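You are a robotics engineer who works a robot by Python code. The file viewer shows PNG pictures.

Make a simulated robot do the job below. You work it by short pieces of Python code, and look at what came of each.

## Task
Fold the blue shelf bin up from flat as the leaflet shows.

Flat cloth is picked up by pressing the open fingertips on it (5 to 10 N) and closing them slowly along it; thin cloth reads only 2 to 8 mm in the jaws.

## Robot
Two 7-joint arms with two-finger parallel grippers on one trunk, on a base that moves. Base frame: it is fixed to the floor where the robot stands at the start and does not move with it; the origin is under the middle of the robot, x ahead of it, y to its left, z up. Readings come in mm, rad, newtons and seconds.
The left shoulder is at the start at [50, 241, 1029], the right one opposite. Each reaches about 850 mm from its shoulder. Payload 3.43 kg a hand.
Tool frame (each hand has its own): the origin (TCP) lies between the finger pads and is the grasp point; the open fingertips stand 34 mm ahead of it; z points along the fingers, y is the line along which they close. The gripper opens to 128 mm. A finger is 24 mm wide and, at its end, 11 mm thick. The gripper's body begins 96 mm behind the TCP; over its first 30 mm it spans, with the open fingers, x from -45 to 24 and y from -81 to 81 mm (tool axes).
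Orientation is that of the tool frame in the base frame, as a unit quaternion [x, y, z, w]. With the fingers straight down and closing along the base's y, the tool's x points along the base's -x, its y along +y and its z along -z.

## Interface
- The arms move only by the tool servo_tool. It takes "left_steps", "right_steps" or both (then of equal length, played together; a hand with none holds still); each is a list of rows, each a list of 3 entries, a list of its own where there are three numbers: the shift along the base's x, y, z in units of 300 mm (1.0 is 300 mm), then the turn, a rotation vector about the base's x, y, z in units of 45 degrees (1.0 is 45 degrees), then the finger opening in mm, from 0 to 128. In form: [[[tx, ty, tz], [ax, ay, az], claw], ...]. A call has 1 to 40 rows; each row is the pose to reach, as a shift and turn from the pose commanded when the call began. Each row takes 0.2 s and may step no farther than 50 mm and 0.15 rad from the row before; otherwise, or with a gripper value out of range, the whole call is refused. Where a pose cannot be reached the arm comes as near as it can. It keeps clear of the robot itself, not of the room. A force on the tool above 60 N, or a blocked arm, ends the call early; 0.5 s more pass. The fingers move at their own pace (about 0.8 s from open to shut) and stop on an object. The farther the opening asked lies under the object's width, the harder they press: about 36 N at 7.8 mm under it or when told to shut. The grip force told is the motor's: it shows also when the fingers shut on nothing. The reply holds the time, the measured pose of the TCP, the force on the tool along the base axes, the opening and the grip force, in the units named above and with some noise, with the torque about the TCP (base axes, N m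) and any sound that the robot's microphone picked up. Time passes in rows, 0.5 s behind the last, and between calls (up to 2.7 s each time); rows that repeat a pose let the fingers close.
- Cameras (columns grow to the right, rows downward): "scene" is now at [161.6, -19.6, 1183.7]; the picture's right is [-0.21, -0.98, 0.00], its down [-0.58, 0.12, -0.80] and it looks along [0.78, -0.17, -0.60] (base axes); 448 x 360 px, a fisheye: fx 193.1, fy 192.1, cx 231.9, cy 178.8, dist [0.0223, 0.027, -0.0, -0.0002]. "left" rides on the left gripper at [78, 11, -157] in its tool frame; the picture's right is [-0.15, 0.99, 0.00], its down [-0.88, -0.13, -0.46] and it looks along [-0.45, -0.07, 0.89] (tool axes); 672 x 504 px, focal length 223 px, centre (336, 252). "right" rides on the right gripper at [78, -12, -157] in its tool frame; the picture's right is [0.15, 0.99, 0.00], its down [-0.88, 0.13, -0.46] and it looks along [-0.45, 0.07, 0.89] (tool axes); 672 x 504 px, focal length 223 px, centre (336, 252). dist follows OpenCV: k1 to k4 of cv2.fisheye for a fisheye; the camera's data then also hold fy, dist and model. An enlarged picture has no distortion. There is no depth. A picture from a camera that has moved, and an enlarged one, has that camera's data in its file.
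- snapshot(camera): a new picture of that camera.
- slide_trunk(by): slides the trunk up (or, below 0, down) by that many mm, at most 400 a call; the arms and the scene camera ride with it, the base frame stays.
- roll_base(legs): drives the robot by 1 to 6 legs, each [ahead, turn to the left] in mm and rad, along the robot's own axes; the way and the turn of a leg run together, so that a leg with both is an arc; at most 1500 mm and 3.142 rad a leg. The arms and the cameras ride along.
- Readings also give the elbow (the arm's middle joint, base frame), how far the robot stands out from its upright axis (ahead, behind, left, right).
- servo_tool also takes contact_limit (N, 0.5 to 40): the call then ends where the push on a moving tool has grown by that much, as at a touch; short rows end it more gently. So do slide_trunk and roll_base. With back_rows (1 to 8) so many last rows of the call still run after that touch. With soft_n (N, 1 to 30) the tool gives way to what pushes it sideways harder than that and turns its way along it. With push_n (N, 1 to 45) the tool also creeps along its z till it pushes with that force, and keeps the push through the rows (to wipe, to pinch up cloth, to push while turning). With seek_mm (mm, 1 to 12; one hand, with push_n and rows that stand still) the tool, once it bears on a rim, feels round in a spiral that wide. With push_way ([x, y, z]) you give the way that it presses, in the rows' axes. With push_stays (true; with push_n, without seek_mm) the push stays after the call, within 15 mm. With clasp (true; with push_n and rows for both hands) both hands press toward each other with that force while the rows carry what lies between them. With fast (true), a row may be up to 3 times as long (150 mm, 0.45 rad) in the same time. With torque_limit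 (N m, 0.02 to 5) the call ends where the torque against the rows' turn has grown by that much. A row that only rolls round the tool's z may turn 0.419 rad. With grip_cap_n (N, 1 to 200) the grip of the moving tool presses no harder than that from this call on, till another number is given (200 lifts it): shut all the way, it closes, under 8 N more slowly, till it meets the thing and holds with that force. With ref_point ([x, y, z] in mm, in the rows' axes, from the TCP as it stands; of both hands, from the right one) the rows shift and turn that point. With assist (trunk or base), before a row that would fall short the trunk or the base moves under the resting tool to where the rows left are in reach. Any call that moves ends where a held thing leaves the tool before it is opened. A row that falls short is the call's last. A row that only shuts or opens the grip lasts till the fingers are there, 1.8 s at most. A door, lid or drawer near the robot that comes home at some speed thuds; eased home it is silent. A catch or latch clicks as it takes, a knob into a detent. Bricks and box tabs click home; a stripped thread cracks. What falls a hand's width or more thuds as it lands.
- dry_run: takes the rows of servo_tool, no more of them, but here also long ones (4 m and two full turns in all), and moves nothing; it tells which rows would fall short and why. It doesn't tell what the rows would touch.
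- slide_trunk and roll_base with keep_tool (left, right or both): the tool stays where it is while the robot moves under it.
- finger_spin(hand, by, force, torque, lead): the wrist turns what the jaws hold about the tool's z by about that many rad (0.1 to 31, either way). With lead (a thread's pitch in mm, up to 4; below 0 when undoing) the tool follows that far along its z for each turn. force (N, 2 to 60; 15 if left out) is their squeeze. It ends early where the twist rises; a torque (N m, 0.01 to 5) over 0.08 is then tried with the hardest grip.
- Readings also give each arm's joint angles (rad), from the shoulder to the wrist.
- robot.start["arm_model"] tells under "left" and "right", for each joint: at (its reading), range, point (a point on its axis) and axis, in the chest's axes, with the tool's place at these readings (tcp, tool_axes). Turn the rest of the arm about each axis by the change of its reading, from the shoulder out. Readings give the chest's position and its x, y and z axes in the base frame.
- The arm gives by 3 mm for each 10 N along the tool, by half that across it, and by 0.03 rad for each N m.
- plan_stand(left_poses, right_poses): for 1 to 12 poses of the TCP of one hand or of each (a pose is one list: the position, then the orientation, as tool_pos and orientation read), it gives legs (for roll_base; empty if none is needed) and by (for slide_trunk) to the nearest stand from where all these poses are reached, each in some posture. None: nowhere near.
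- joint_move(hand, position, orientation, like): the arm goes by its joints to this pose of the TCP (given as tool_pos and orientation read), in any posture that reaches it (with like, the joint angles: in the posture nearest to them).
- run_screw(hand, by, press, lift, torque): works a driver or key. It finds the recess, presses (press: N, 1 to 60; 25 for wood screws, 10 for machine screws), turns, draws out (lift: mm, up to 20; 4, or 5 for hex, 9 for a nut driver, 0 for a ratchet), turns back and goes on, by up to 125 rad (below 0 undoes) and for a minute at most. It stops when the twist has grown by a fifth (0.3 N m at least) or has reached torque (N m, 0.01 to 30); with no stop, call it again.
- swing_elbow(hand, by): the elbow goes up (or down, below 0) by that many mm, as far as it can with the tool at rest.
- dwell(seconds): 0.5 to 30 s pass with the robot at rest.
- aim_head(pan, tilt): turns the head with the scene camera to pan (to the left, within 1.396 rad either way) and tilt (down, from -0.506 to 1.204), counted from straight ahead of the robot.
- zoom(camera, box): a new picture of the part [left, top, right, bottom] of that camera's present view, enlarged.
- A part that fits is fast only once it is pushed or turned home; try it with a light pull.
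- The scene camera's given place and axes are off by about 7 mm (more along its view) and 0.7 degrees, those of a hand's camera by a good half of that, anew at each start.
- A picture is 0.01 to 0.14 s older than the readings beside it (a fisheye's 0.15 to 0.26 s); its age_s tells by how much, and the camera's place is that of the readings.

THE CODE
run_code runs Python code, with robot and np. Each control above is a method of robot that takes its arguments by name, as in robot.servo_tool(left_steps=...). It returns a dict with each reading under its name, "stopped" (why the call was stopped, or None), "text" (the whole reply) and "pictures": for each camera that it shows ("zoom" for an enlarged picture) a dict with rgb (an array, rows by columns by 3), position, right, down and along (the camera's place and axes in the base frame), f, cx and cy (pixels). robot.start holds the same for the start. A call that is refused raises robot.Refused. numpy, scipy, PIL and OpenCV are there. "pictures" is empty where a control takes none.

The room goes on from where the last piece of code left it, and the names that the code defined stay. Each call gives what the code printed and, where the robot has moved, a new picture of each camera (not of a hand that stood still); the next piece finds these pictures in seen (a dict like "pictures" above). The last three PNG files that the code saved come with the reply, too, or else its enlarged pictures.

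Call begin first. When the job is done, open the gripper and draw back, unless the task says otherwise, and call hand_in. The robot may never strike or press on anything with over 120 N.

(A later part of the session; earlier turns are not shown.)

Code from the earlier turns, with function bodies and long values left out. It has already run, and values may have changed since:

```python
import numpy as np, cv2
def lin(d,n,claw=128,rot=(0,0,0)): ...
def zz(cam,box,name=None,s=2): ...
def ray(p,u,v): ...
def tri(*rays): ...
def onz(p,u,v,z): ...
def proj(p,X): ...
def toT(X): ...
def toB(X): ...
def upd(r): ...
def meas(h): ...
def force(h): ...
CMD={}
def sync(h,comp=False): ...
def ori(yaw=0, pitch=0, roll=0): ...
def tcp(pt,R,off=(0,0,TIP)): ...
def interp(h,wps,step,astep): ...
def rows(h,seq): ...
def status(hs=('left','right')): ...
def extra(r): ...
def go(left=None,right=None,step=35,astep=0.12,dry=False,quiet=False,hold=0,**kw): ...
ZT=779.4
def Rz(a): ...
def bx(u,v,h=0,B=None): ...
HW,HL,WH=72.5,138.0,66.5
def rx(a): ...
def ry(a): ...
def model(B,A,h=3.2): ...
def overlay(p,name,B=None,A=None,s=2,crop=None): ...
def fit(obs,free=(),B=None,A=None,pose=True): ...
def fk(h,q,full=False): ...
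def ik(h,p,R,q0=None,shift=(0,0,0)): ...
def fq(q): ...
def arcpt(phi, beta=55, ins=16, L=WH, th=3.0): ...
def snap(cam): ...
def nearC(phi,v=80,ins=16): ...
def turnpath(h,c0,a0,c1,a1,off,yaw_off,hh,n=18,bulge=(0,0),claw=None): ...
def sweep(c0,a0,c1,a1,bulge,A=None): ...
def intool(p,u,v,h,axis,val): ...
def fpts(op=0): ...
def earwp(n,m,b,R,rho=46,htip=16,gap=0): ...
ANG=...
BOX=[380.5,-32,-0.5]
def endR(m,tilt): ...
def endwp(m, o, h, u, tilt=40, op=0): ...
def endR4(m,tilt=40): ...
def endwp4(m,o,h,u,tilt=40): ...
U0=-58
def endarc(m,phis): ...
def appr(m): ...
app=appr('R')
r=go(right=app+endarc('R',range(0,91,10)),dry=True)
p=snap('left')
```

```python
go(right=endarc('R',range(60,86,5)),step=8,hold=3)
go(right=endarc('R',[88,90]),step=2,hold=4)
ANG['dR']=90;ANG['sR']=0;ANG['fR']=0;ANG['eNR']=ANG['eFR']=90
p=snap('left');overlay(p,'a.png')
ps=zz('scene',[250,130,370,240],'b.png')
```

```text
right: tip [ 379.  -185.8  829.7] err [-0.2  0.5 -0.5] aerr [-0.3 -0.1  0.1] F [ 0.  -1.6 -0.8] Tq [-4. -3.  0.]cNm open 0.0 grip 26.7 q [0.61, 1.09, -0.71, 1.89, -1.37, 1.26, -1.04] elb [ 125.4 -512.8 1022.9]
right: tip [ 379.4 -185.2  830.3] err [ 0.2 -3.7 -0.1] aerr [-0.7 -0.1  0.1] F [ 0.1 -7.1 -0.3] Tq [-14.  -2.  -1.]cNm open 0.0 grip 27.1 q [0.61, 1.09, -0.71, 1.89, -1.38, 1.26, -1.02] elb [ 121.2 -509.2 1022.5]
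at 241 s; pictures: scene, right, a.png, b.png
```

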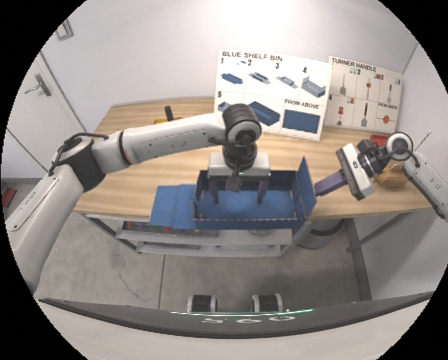

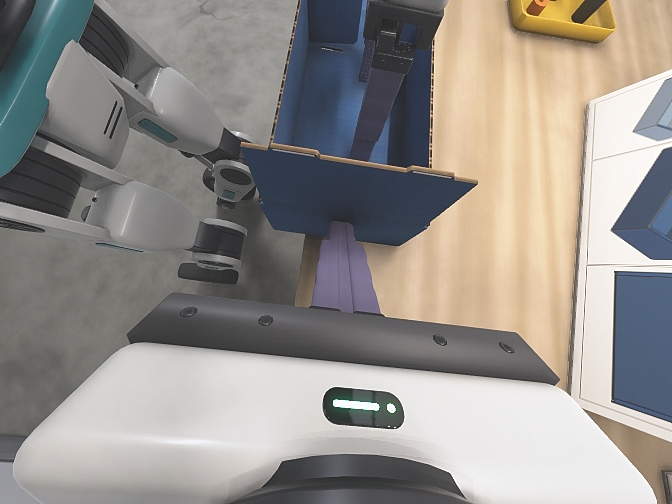

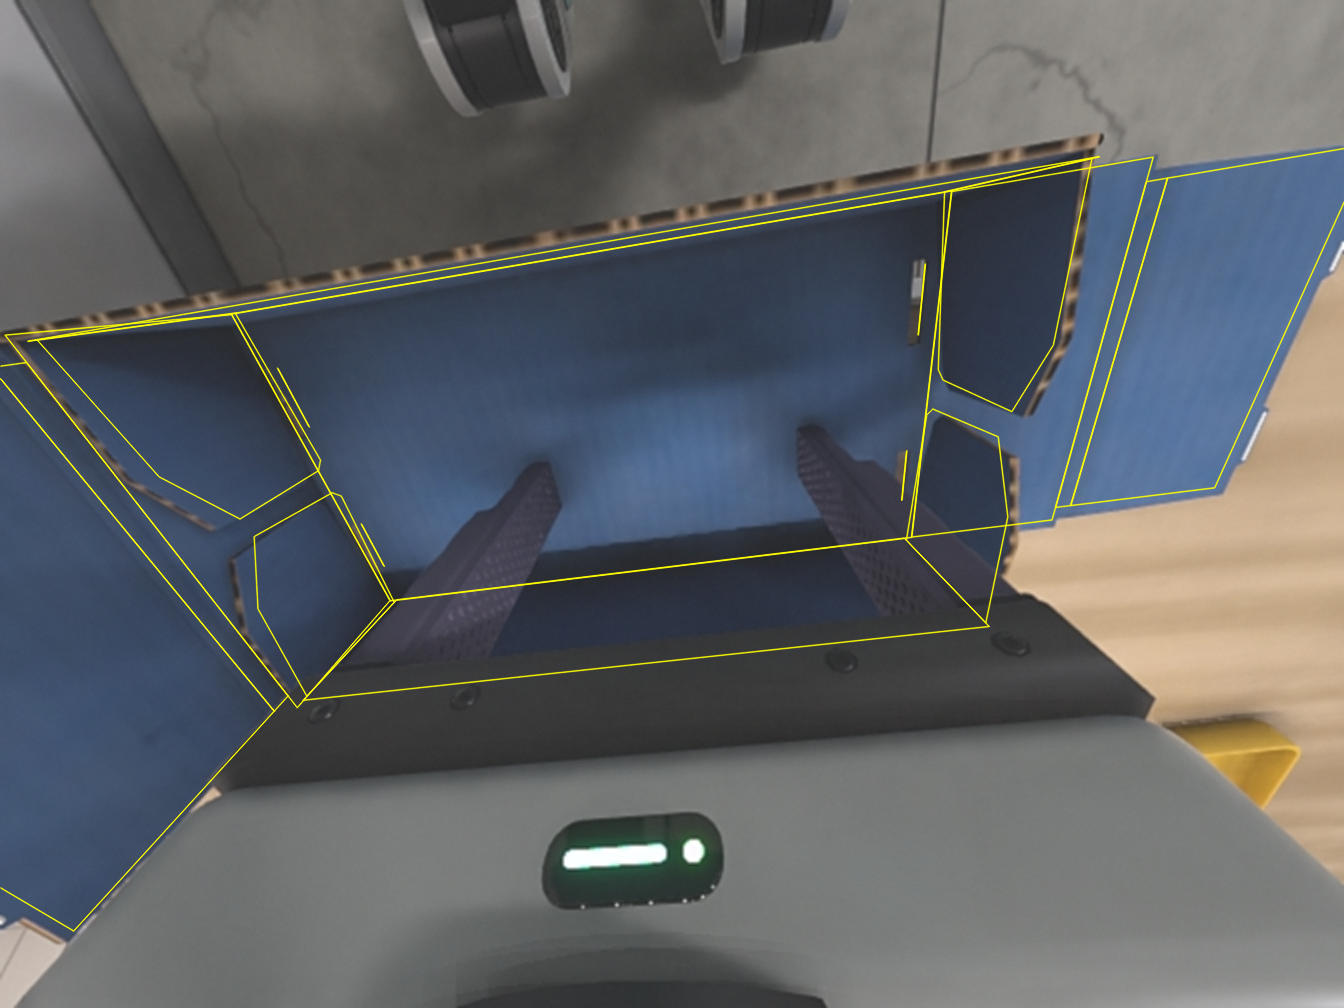

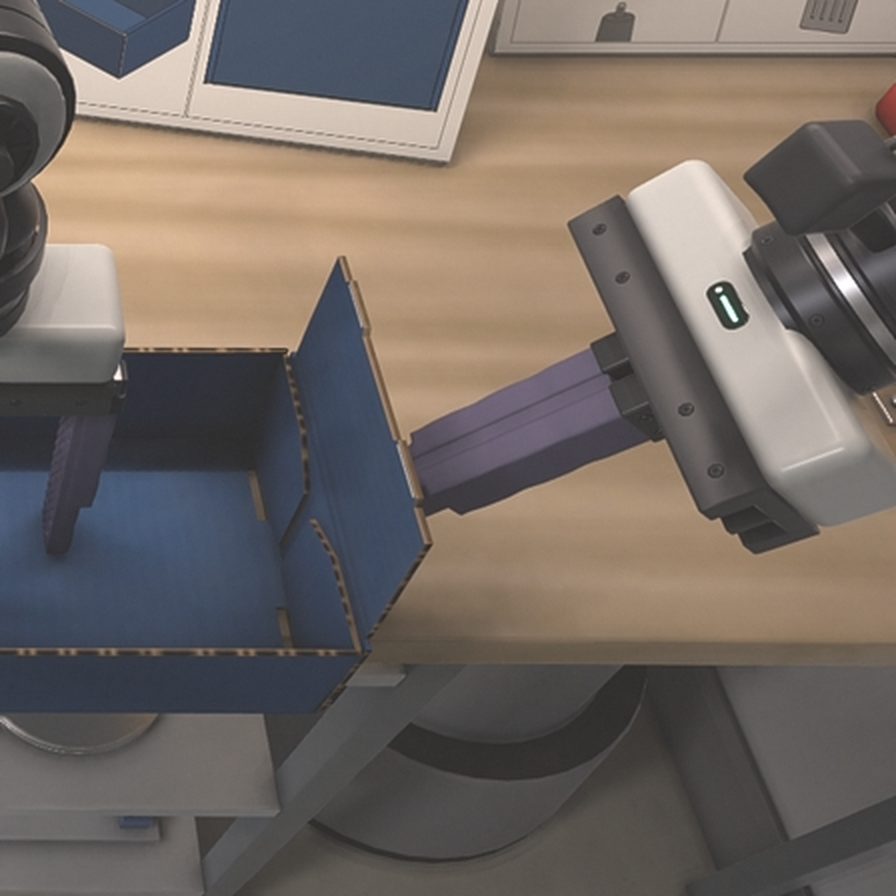

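```python
go(right=[endwp4('R',15,56,0),endwp4('R',45,52,0),endwp4('R',85,55,0)],step=6,hold=3)
ANG['dR']=58;ANG['eNR']=ANG['eFR']=84;BOX=[380.5,-33.5,-0.5]
p=snap('left');overlay(p,'a.png');pr=snap('right');overlay(pr,'b.png')
```

```text
right: tip [ 379.1 -263.5  826.1] err [ 0.7  0.8 -0.5] aerr [-0.2 -0.1  0.2] F [-0.2 -0.   0.1] Tq [-1. -0.  0.]cNm open 0.0 grip 26.3 q [0.53, 1.23, -0.64, 1.75, -1.22, 1.3, -1.29] elb [  94.8 -529.4 1047.5]
at 245 s; pictures: scene, right, a.png, b.png
```

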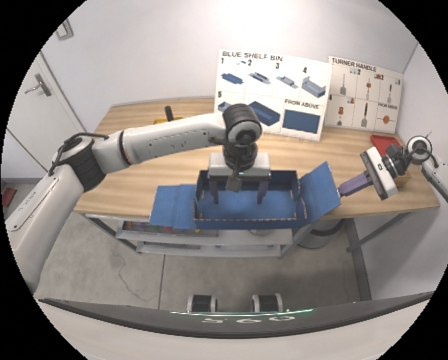

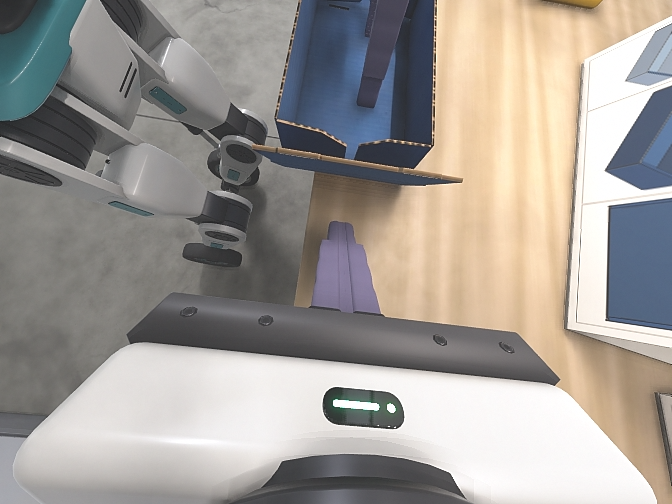

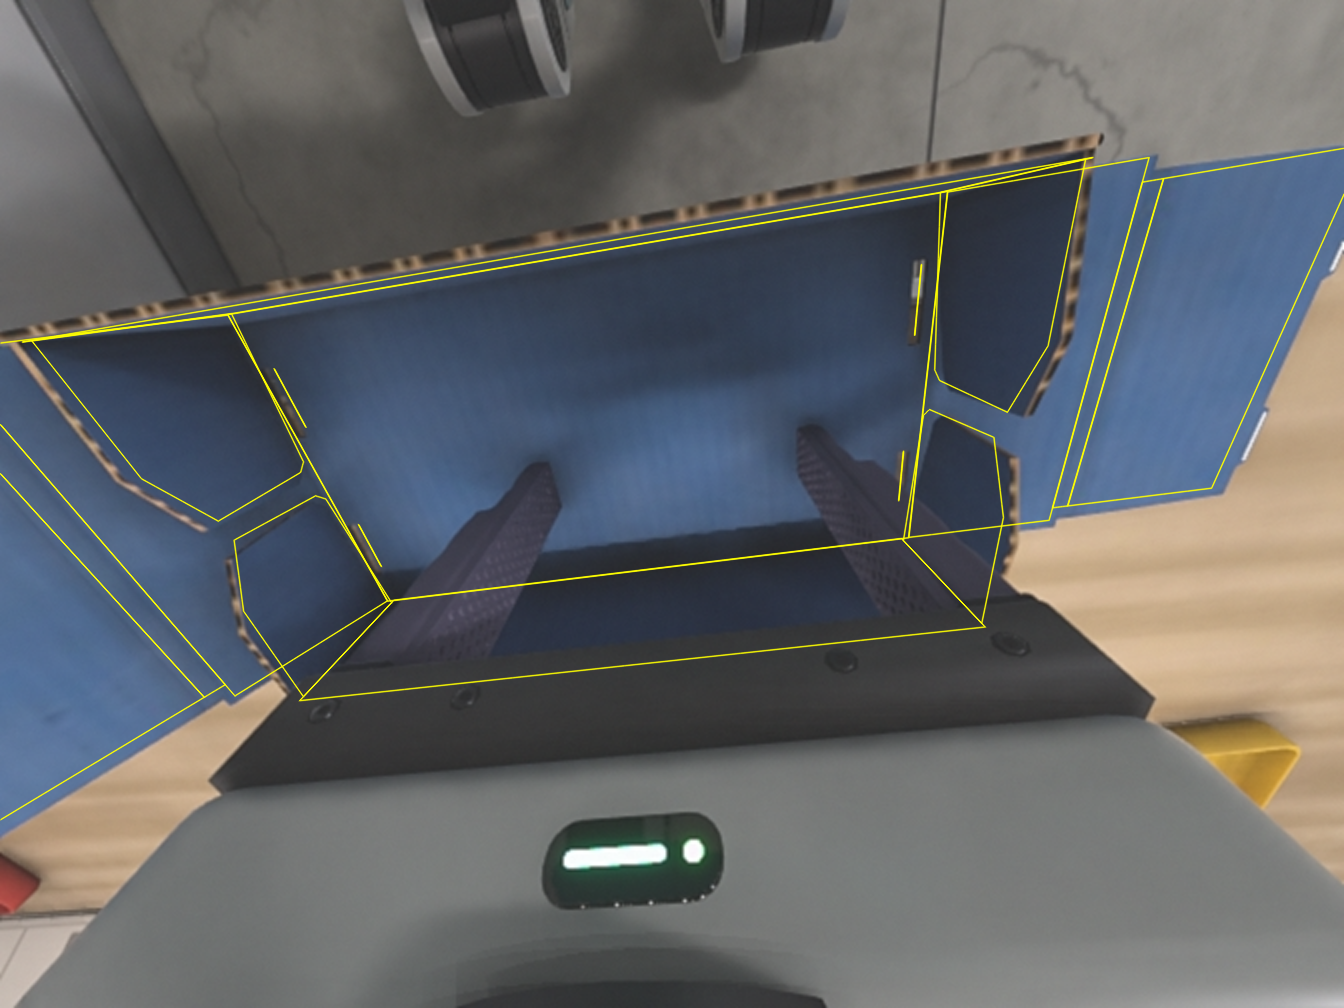

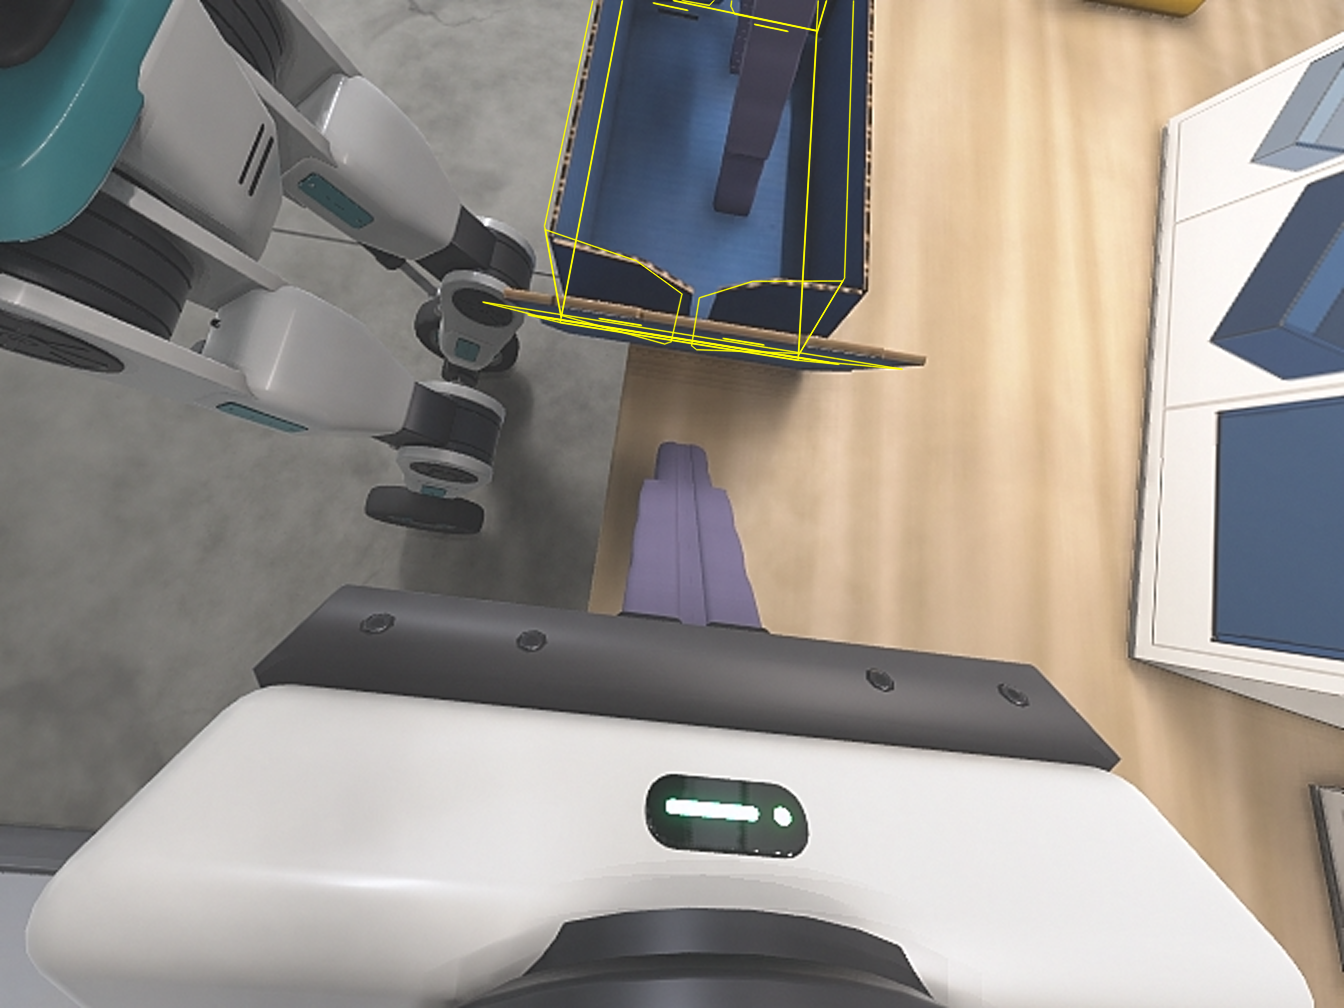

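```python
pc,Rc=CMD['left']
go(left=[(pc+[0,0,20],Rc)],step=7,quiet=True)
go(left=[(pc+[0,0,125],Rc)],right=[endwp4('R',120,80,0),endwp4('R',125,160,0,30)],step=20,quiet=True)
app=appr('L')
r=go(left=app+endarc('L',range(0,86,10)),dry=True)
if 'every row' in r['text']:
    go(left=app[:2],step=25,hold=1)
Rh=ori(yaw=-0.5)
go(right=[(tcp(bx(18,-150,165),Rh),Rh,110),(tcp(bx(18,-25,140),Rh),Rh,110),(tcp(bx(18,-25,14),Rh),Rh,110)],step=25,hold=1)
p=snap('right');overlay(p,'a.png')
```

```text
every row is in reach
left: tip [322.9 275.5 821.5] err [-2.5  1.2 -0. ] aerr [ 0.3 -0.1  0.3] F [-0.5  0.1  0.2] Tq [1. 0. 1.]cNm open 0.0 grip 27.8 q [0.85, 1.5, -1.18, 1.92, -1.0, 1.07, -1.44] elb [  55.   547.4 1118.8]
right: tip [398.9 -59.4 792.7] err [ 0.6 -0.7 -0.7] aerr [-0.1 -0.1  0.1] F [-0.2  0.1  0.4] Tq [-2. -1.  2.]cNm open 110.7 grip 0.2 q [1.35, 0.4, -1.55, 1.73, -1.79, 1.53, -1.81] elb [ 313.5 -343.2 1080.1]
at 259 s; pictures: scene, right, left, a.png
```

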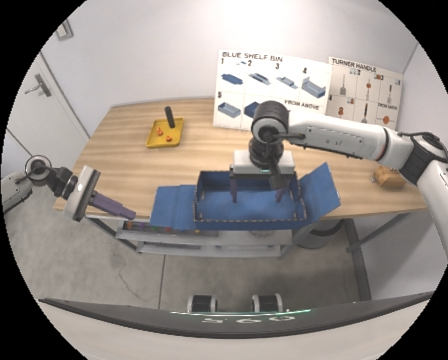

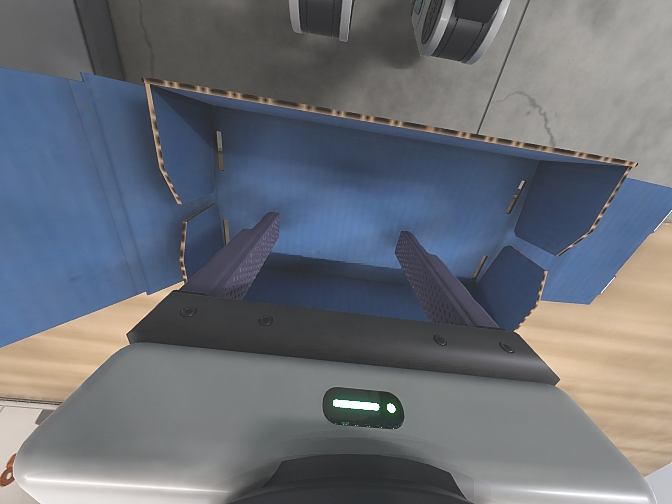

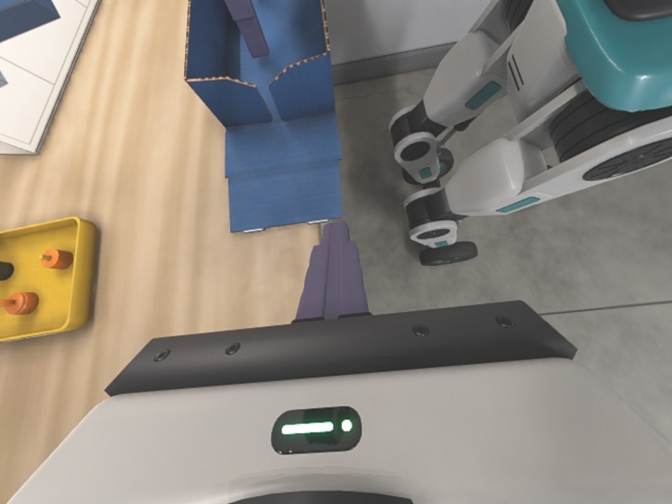

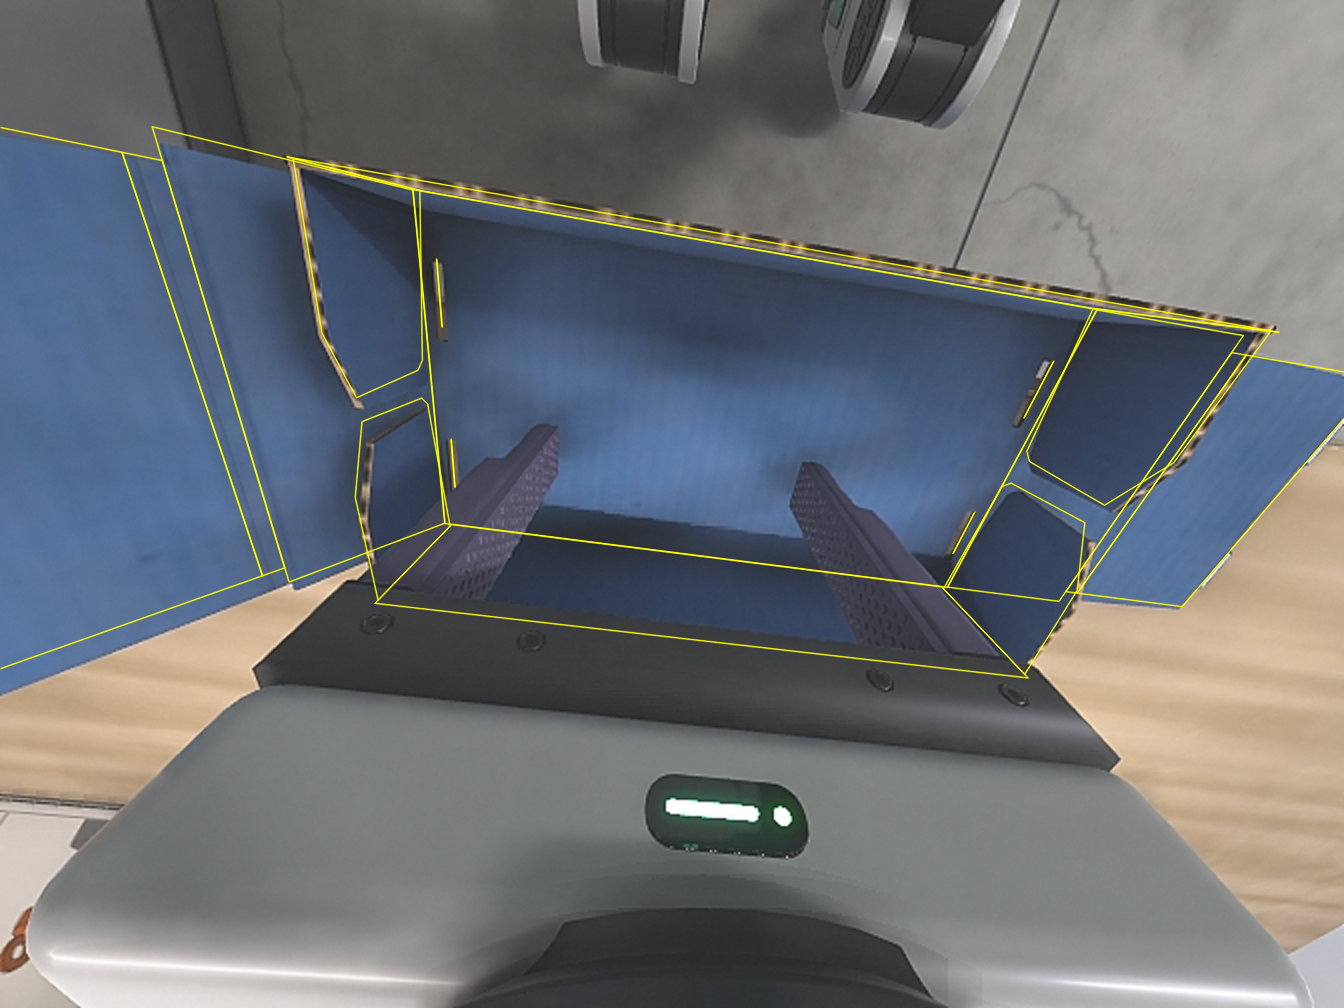

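```python
go(right=[(tcp(bx(18,-25,3.4-10),Rh),Rh,110)],step=3,hold=2)
r=go(left=app[2:],step=5,contact_limit=5)
if not r['stopped']:
    go(left=endarc('L',range(0,26,5)),step=8,hold=2)
    go(left=endarc('L',range(30,56,5)),step=10,hold=2)
```

```text
right: tip [398.9 -56.5 783.3] err [ 0.5  2.1 10.5] aerr [ 0.  -0.2  0.1] F [-3.3 -4.4 21.4] Tq [-4. 14. -2.]cNm open 110.7 grip 0.1 q [1.33, 0.39, -1.57, 1.71, -1.81, 1.51, -1.81] elb [ 303.7 -343.7 1073.2]
left: tip [323.8 245.8 747.8] err [-1.3  1.5  0.2] aerr [ 0.2 -0.3  0.2] F [ 0.6 -0.4 -0.5] Tq [-2.  2. -1.]cNm open 0.0 grip 28.3 q [0.76, 1.36, -1.28, 1.85, -1.11, 0.9, -1.46] elb [  81.4  539.2 1084.9]
left: tip [323.2 233.1 816.6] err [-1.7  2.1  0.1] aerr [ 0.3 -0.2  0.1] F [-1.5  1.8  0.5] Tq [ 2.  0. -1.]cNm open 0.0 grip 27.3 q [0.85, 1.43, -1.2, 1.99, -1.11, 1.0, -1.3] elb [  71.9  547.  1110.8]
left: tip [381.9 183.3 867.3] err [-0.6  1.5 -0.4] aerr [-0.2 -0.1  0.2] F [-0.1  0.8 -0.8] Tq [ 4. -0.  1.]cNm open 0.0 grip 28.2 q [1.01, 1.21, -1.13, 1.9, -1.19, 1.16, -1.06] elb [ 132.8  522.2 1086.3]
at 272 s; pictures: scene, right, left
```

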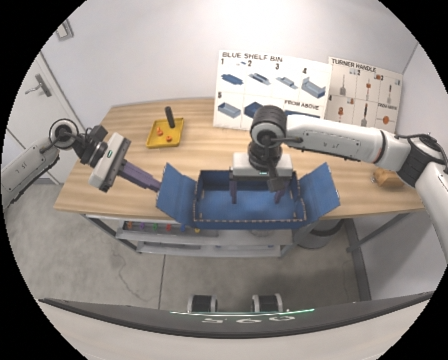

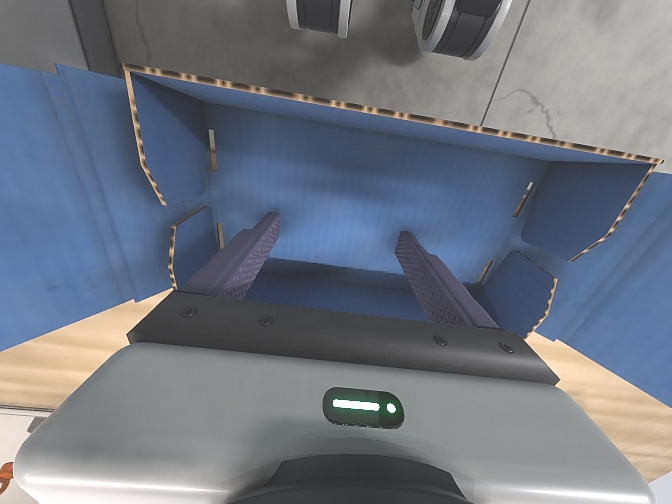

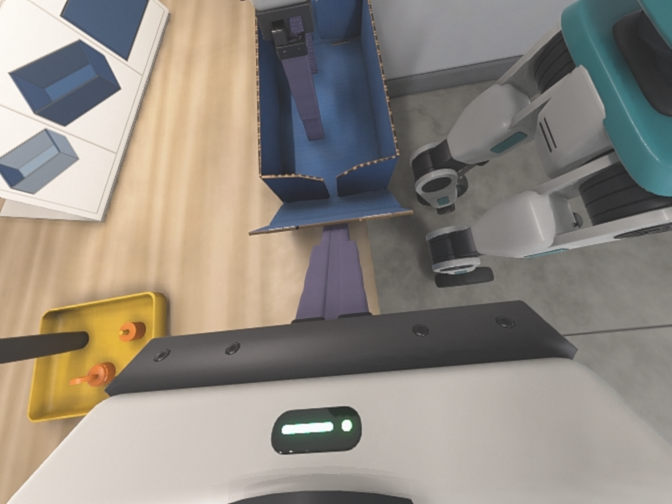

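```python
go(left=endarc('L',range(60,86,5)),step=8,hold=3)
go(left=endarc('L',[87,89]),step=2,hold=4)
pl_,Rl_=meas('left');cl=pl_+Rl_@np.array([12,0,34]);print('corner',cl, Rz(-BOX[2])@(cl-[BOX[0],BOX[1],ZT]))
ps=zz('scene',[140,130,260,240],'b.png')
```

```text
left: tip [379.1 121.7 831.1] err [-2.9  1.1  0.8] aerr [-0.2 -0.1  0.2] F [-0.2  1.  -0.6] Tq [ 2. -1.  1.]cNm open 0.0 grip 28.1 q [1.03, 1.07, -1.25, 1.93, -1.32, 1.02, -0.92] elb [ 165.6  504.2 1061.9]
left: tip [380.8 118.7 830.7] err [-1.1  2.1  0. ] aerr [-0.2 -0.1  0.2] F [ 0.3  0.8 -0.6] Tq [ 0.  0. -2.]cNm open 0.0 grip 28.6 q [1.03, 1.06, -1.25, 1.93, -1.33, 1.02, -0.9] elb [ 167.5  501.9 1062.2]
corner [380.7 109.6 838.5] [ -1.  143.1  59.1]
at 277 s; pictures: scene, left, b.png
```

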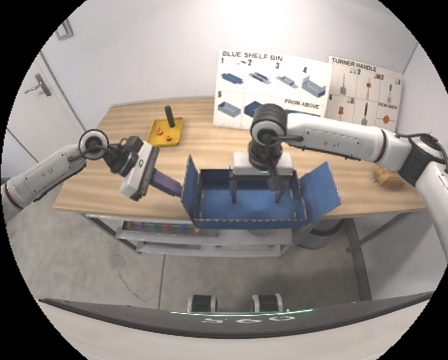

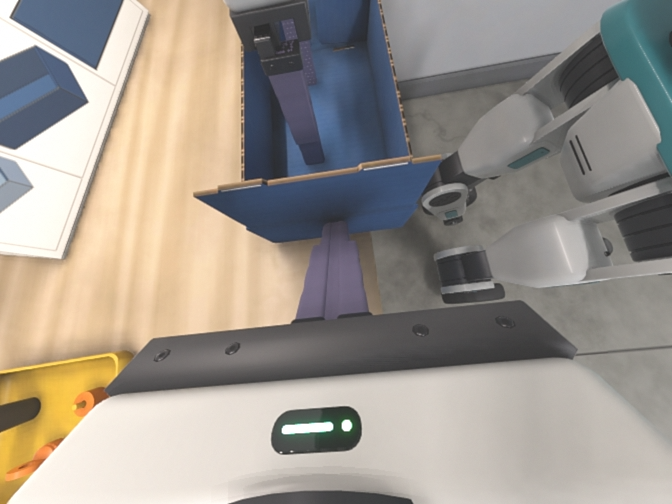

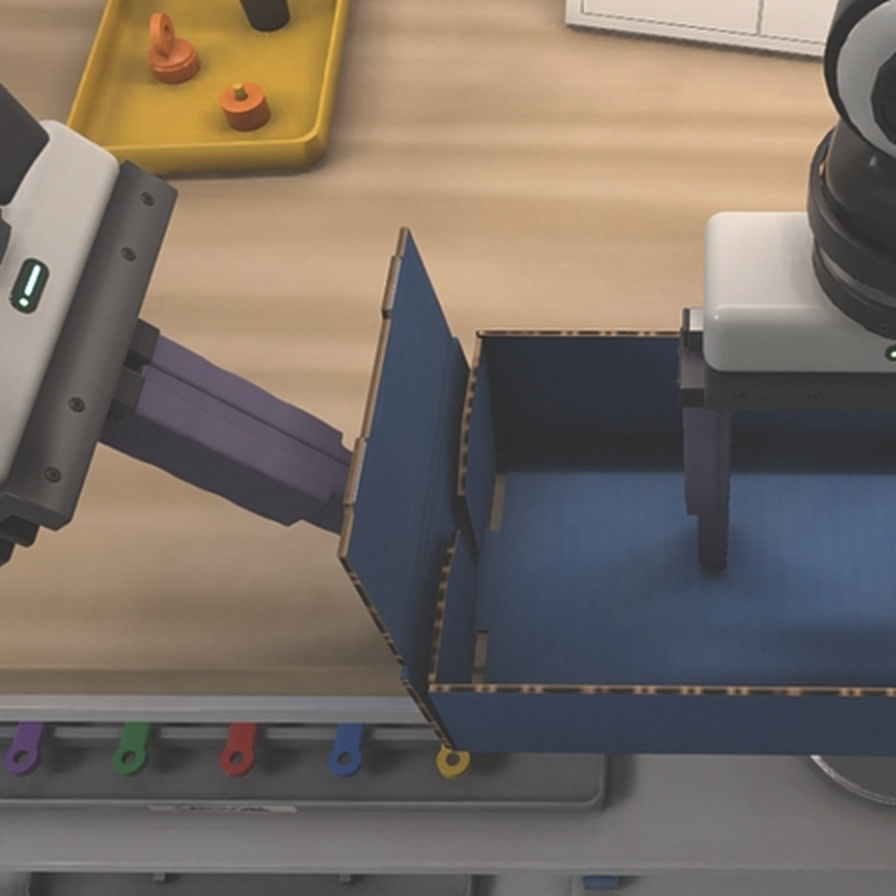

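```python
def inbox(h,off):
    p_,R_=meas(h);return Rz(-BOX[2])@(p_+R_@np.array(off,float)-[BOX[0],BOX[1],ZT])
for o in (1,-1,-3,-5):
    go(left=[endwp4('L',o,58,0)],hold=4,quiet=True);print(o,inbox('left',(12,0,34)),force('left'))
    if force('left')[1]>4.5:break
ps=zz('scene',[140,130,260,240],'b.png')
```

```text
1 [ -1.2 141.4  58.9] [0.  1.7 0.3]
-1 [ -1.5 138.9  57.3] [ 0.3  1.3 -0.1]
-3 [ -1.6 137.1  57.3] [-0.6  4.1  0.3]
-5 [ -1.5 137.1  57.1] [-0.6  8.5  0. ]
at 282 s; pictures: scene, left, b.png
```

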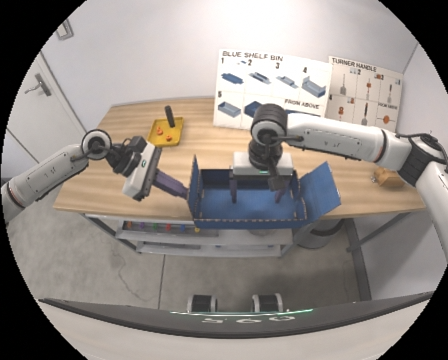

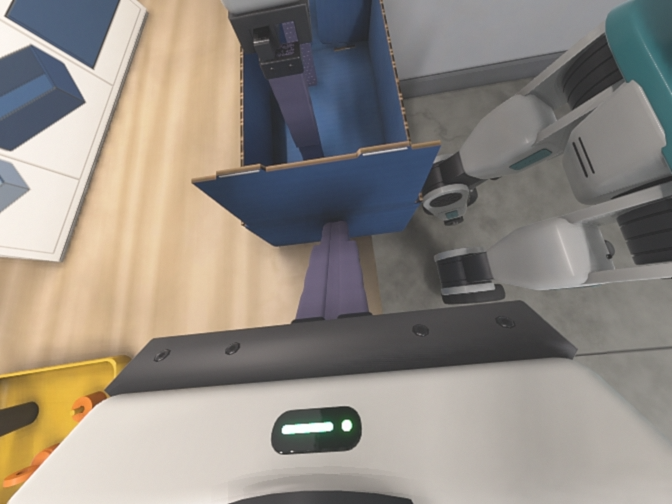

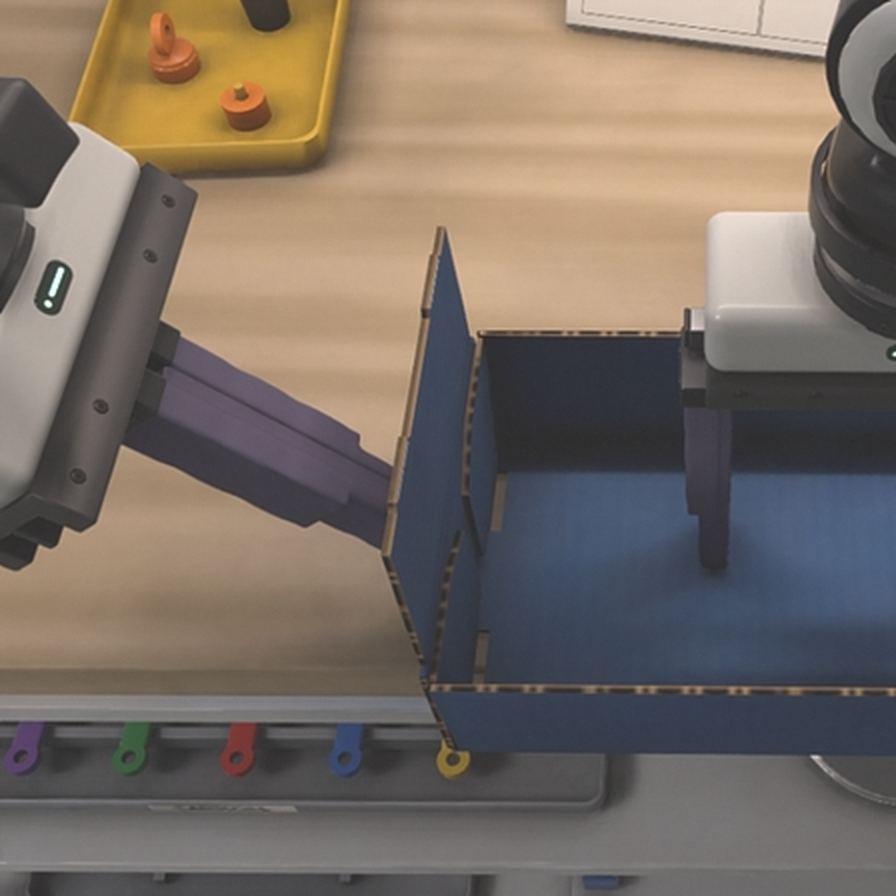

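```python
BOX=[381,-36.2,-0.5]
go(left=[endwp4('L',15,56,0),endwp4('L',45,52,0),endwp4('L',85,55,0),endwp4('L',125,90,0)],step=8,hold=1)
ANG['dL']=58
pc,Rc=CMD['right']
go(right=[(pc+[0,0,20],Rc)],step=6,hold=1,quiet=True)
go(right=[(CMD['right'][0],Rc,70)],hold=3,quiet=True)
go(right=[(tcp(bx(15,-68,13),Rh),Rh,70)],step=10,hold=1)
go(right=[(tcp(bx(15,-68,3.4-12),Rh),Rh,70)],step=3,hold=2)
OP=45
def wpA(m,o,h,tau,op=OP,which='in',u=0):
    # (o,h): pad-side tip corner of the inner ('in') or outer ('out') finger
    t=1 if m=='L' else -1;R=endR(m,tau);y=(-t if which=='in' else t)*op/2
    return (tcp(bx(u,t*(HL+o),h),R,(0,y,34)),R,op)
def raise5(m,phi,gap=0):
    a=np.radians(phi);tau=np.interp(phi,[55,90],[38,25]);tr=np.radians(tau)
    g=np.array([np.cos(a),np.sin(a)]);n=np.array([np.sin(a),-np.cos(a)]);b=np.array([-np.cos(tr),np.sin(tr)])
    A=np.array([0,1.6])+(74.5+36)*g+(1.6+gap+max(0,-10*(b@n)))*n
    return wpA(m,A[0],A[1],tau)
def roll5(m,psi,tau=25):
    a=np.radians(psi);tr=np.radians(tau)
    H2=np.array([0,68.9])+7.2*np.array([-np.sin(a/2),np.cos(a/2)])
    g=np.array([-np.sin(a),np.cos(a)]);n=np.array([np.cos(a),np.sin(a)]);b=np.array([-np.cos(tr),np.sin(tr)])
    A=H2+np.interp(psi,[0,90],[36,33.5])*g+(1.6+max(0,-10*(b@n)))*n
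    return wpA(m,A[0],A[1],tau)
def down5(m): return [wpA(m,2.0,h,tau,which='out') for h,tau in((52,21),(48,16),(44,11),(40,6),(35,2),(28,0))]
pre=[wpA('L',125,95,38),raise5('L',50,8)]
r=go(left=pre+[raise5('L',x) for x in (60,75,90)]+[roll5('L',x) for x in (20,45,70,90)]+down5('L')+[wpA('L',2,20,0,10,'out')],dry=True)
for x in (60,70,80,90):
    w=roll5('L',x);print(x,Rz(-BOX[2])@(w[0]+w[1]@np.array([0,OP/2,34])-[BOX[0],BOX[1],ZT])-[0,HL,0])
```

```text
left: tip [382.3 236.1 862.4] err [-1.2  0.2  0.7] aerr [-0.2 -0.2  0.2] F [-1.1  0.2 -0.1] Tq [ 1.  1. -1.]cNm open 0.0 grip 28.1 q [1.0, 1.3, -1.14, 1.82, -1.08, 1.2, -1.23] elb [ 111.6  536.6 1093.6]
right: tip [ 397.  -103.   791.3] err [ 1.5  1.3 -1.1] aerr [ 0.  -0.1  0.2] F [-0.   1.1  0.6] Tq [2. 2. 1.]cNm open 70.4 grip 0.1 q [1.35, 0.55, -1.55, 1.82, -1.78, 1.52, -1.86] elb [ 289.1 -383.3 1081.6]
right: tip [ 396.1 -103.6  783.1] err [ 0.5  0.7 12.3] aerr [ 0.  -0.2  0.2] F [-4.8 -4.8 29.1] Tq [-10.  18.  -1.]cNm open 70.0 grip 0.1 q [1.33, 0.54, -1.56, 1.8, -1.8, 1.51, -1.87] elb [ 291.3 -382.4 1073.3]
every row is in reach
60 [-0.   8.7 75.4]
70 [-0.   5.2 68.9]
80 [-0.   3.2 62.8]
90 [-0.   2.2 56.6]
at 293 s; pictures: scene, right, left
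```

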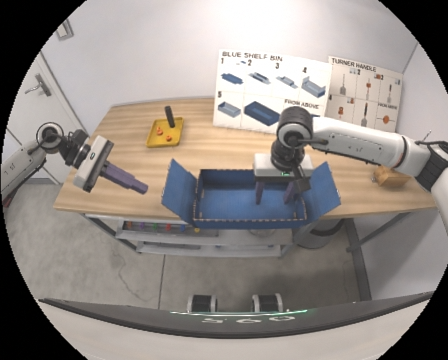

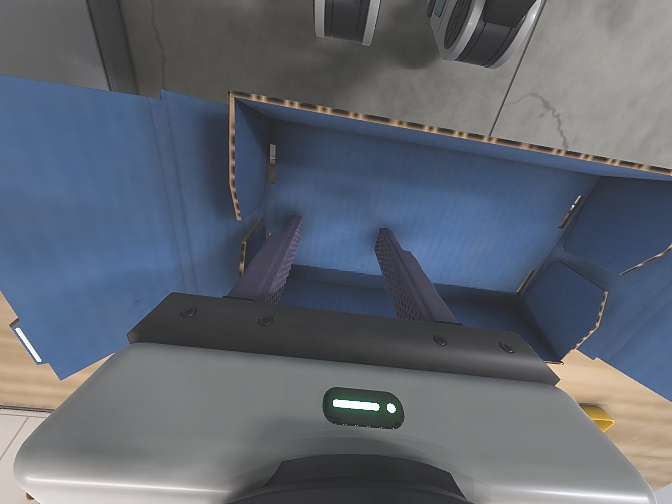

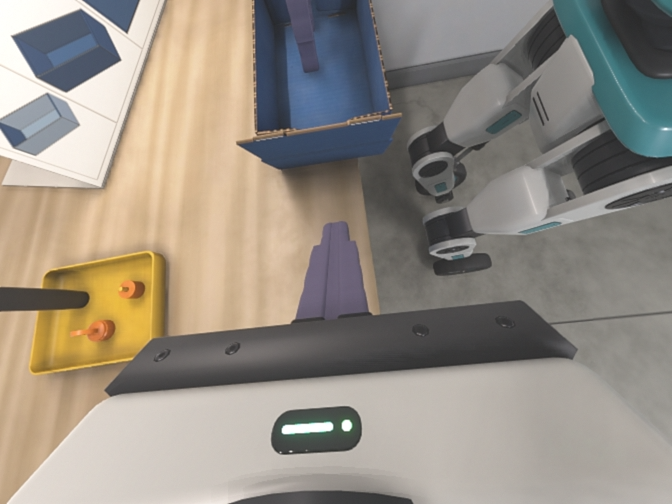

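```python
go(left=pre,step=15,hold=1)
go(left=[raise5('L',x) for x in range(55,91,5)],step=8,hold=3)
go(left=[roll5('L',x) for x in range(5,46,5)],step=5,hold=3)
status(['right'])
ps=zz('scene',[140,130,260,240],'b.png')
```

```text
left: tip [381.3 206.2 841.6] err [-1.9  0.7  2.3] aerr [-0.1 -0.2 -0.1] F [ 0.6  0.6 -0.2] Tq [1. 1. 1.]cNm open 45.3 grip 0.0 q [0.89, 1.21, -1.04, 1.86, -1.24, 1.18, -2.69] elb [ 124.4  523.8 1070.6]
left: tip [381.4 133.6 882.7] err [-1.1  0.8  0.7] aerr [-0.2  0.   0.2] F [0.5 0.5 0.9] Tq [0. 3. 2.]cNm open 45.3 grip 0.0 q [1.19, 0.96, -1.16, 2.0, -1.48, 1.38, -2.16] elb [ 204.1  484.3 1073.8]
left: tip [381.4 100.9 873.3] err [-0.8  2.5 -0.3] aerr [-0.1  0.1  0.2] F [-0.1  3.4  1. ] Tq [ 5. -5. -3.]cNm open 45.3 grip 0.0 q [1.2, 0.86, -1.19, 2.0, -1.54, 1.37, -2.08] elb [ 225.7  464.1 1066.6]
right: tip [ 396.3 -103.3  783.2] err [ 0.8  1.  12.4] aerr [ 0.  -0.2  0.2] F [-4.5 -3.5 25.7] Tq [-5. 21.  3.]cNm open 70.0 grip 0.0 q [1.33, 0.54, -1.56, 1.81, -1.8, 1.51, -1.87] elb [ 288.1 -383.9 1075.2]
at 304 s; pictures: scene, left, b.png
```

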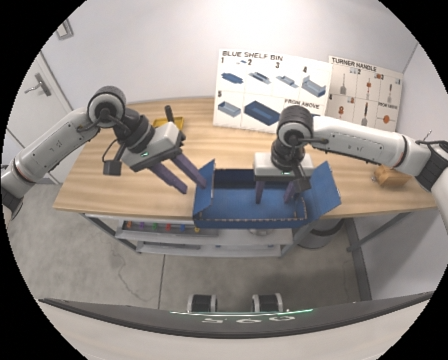

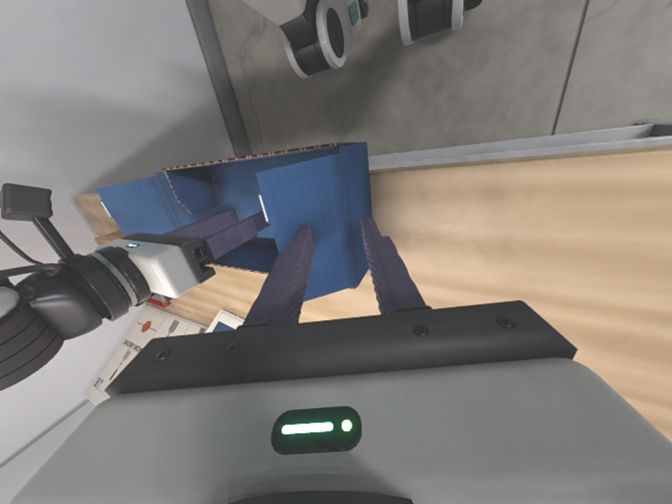

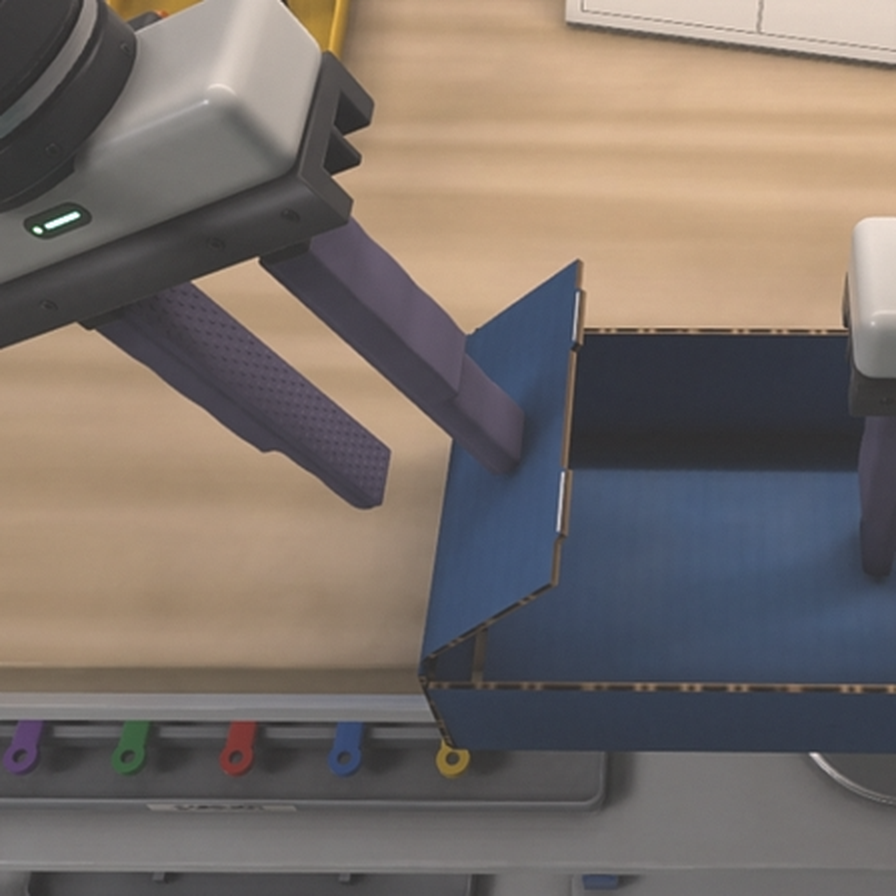

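```python
go(left=[roll5('L',x) for x in range(50,71,5)],step=4,hold=3)
go(left=[roll5('L',x) for x in range(75,91,5)],step=4,hold=3)
print('outer tip',inbox('left',(0,OP/2,34)),'inner',inbox('left',(0,-OP/2,34)))
ps=zz('scene',[160,145,250,235],'b.png');pl=zz('left',[236,120,436,270],'a.png',1)
```

```text
left: tip [379.7  88.5 858.1] err [-2.5  2.   0.2] aerr [-0.2 -0.1  0.3] F [1.3 1.9 3.1] Tq [-2. -1.  4.]cNm open 45.1 grip 0.1 q [1.17, 0.83, -1.21, 1.99, -1.58, 1.34, -2.06] elb [ 224.3  456.4 1055.2]
left: tip [381.8  85.3 846.2] err [-0.3  2.   0.6] aerr [-0.6  0.   0.4] F [ 0.5 -0.6  2. ] Tq [-8. -1.  3.]cNm open 45.5 grip 0.7 q [1.15, 0.82, -1.22, 1.98, -1.61, 1.32, -2.07] elb [ 229.1  456.3 1053.8]
outer tip [ -0.4 141.8  57.1] inner [ -0.1 101.2  76.5]
at 308 s; pictures: scene, left, b.png, a.png
```

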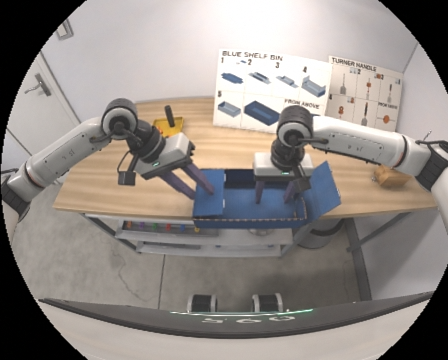

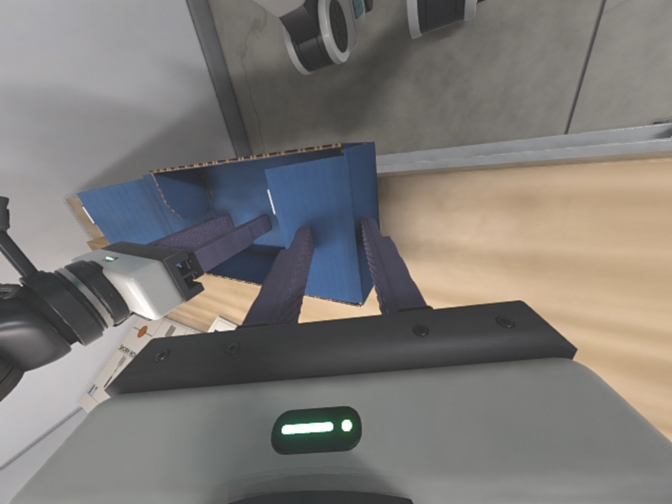

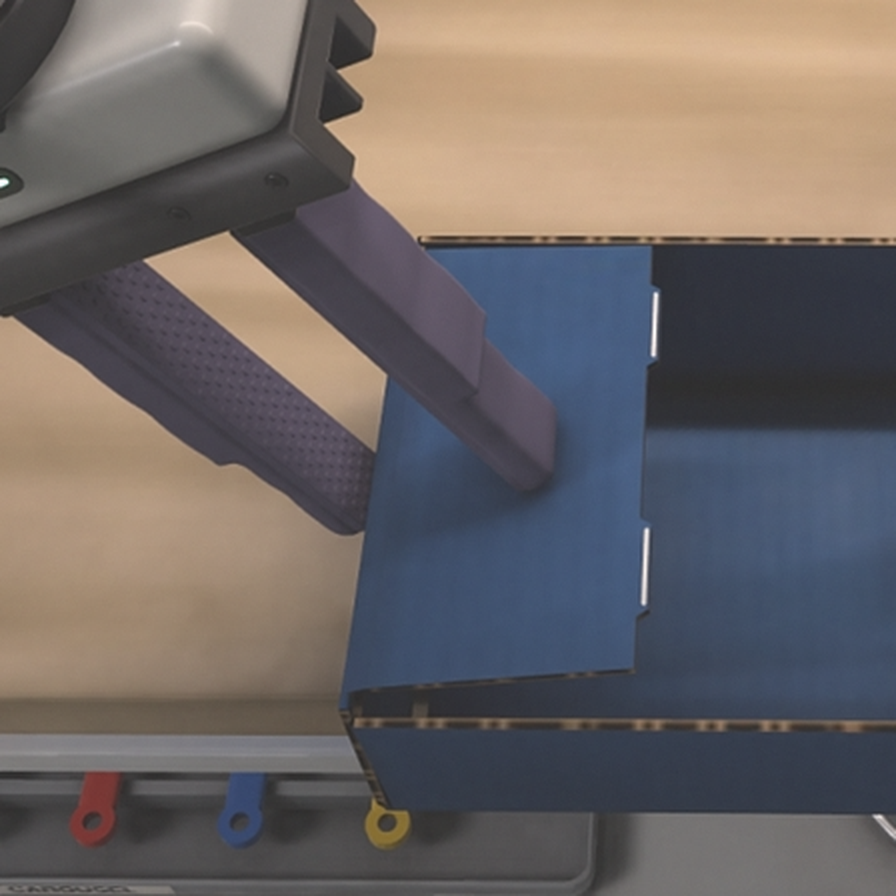

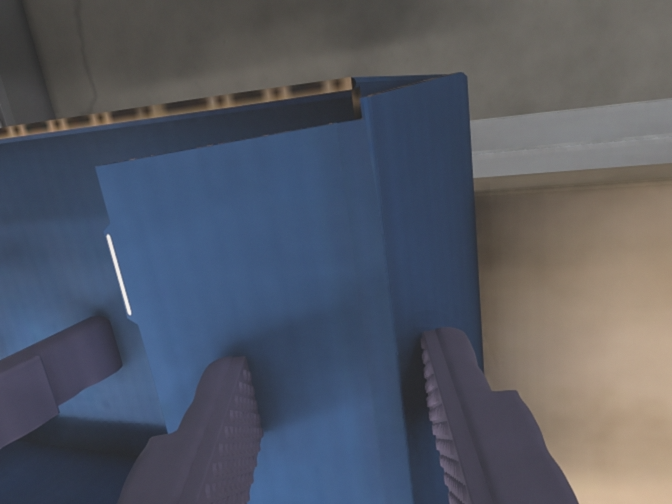

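```python
def down5(m,o=2.0): return [wpA(m,o,h,tau,which='out') for h,tau in((52,21),(48,16),(44,11),(40,6),(35,2),(28,0))]
d=down5('L',0.8)
go(left=d[:3],step=4,astep=0.04,hold=3)
print('outer tip',inbox('left',(0,OP/2,34)),'inner',inbox('left',(0,-OP/2,34)))
if np.linalg.norm(force('left'))<12:
    go(left=d[3:],step=4,astep=0.04,hold=3)
    print('outer tip',inbox('left',(0,OP/2,34)),'inner',inbox('left',(0,-OP/2,34)))
ps=zz('scene',[160,145,250,235],'b.png');pl=zz('left',[216,100,456,280],'a.png',1);pr=zz('right',[452,130,672,330],'c.png',1)
```

```text
left: tip [381.6  82.7 829. ] err [-0.4  2.4  1.2] aerr [-0.3  0.2  0. ] F [-0.7 -0.1  1.7] Tq [-7.  4. -6.]cNm open 45.2 grip 0.8 q [1.24, 0.64, -1.33, 1.93, -1.74, 1.51, -1.9] elb [ 269.   409.4 1061.1]
outer tip [ -0.5 141.   45.1] inner [-0.5 96.9 54. ]
left: tip [380.4  82.5 808.3] err [-1.6  2.4  0.9] aerr [ 0.  -0.1  0.2] F [0.3 0.3 2.8] Tq [ 1. -1.  2.]cNm open 45.0 grip 1.1 q [1.29, 0.49, -1.44, 1.85, -1.81, 1.64, -1.81] elb [ 290.8  368.4 1061.5]
outer tip [ -1.7 141.2  28.9] inner [-1.5 96.2 28.9]
at 312 s; pictures: scene, left, b.png, a.png, c.png
```

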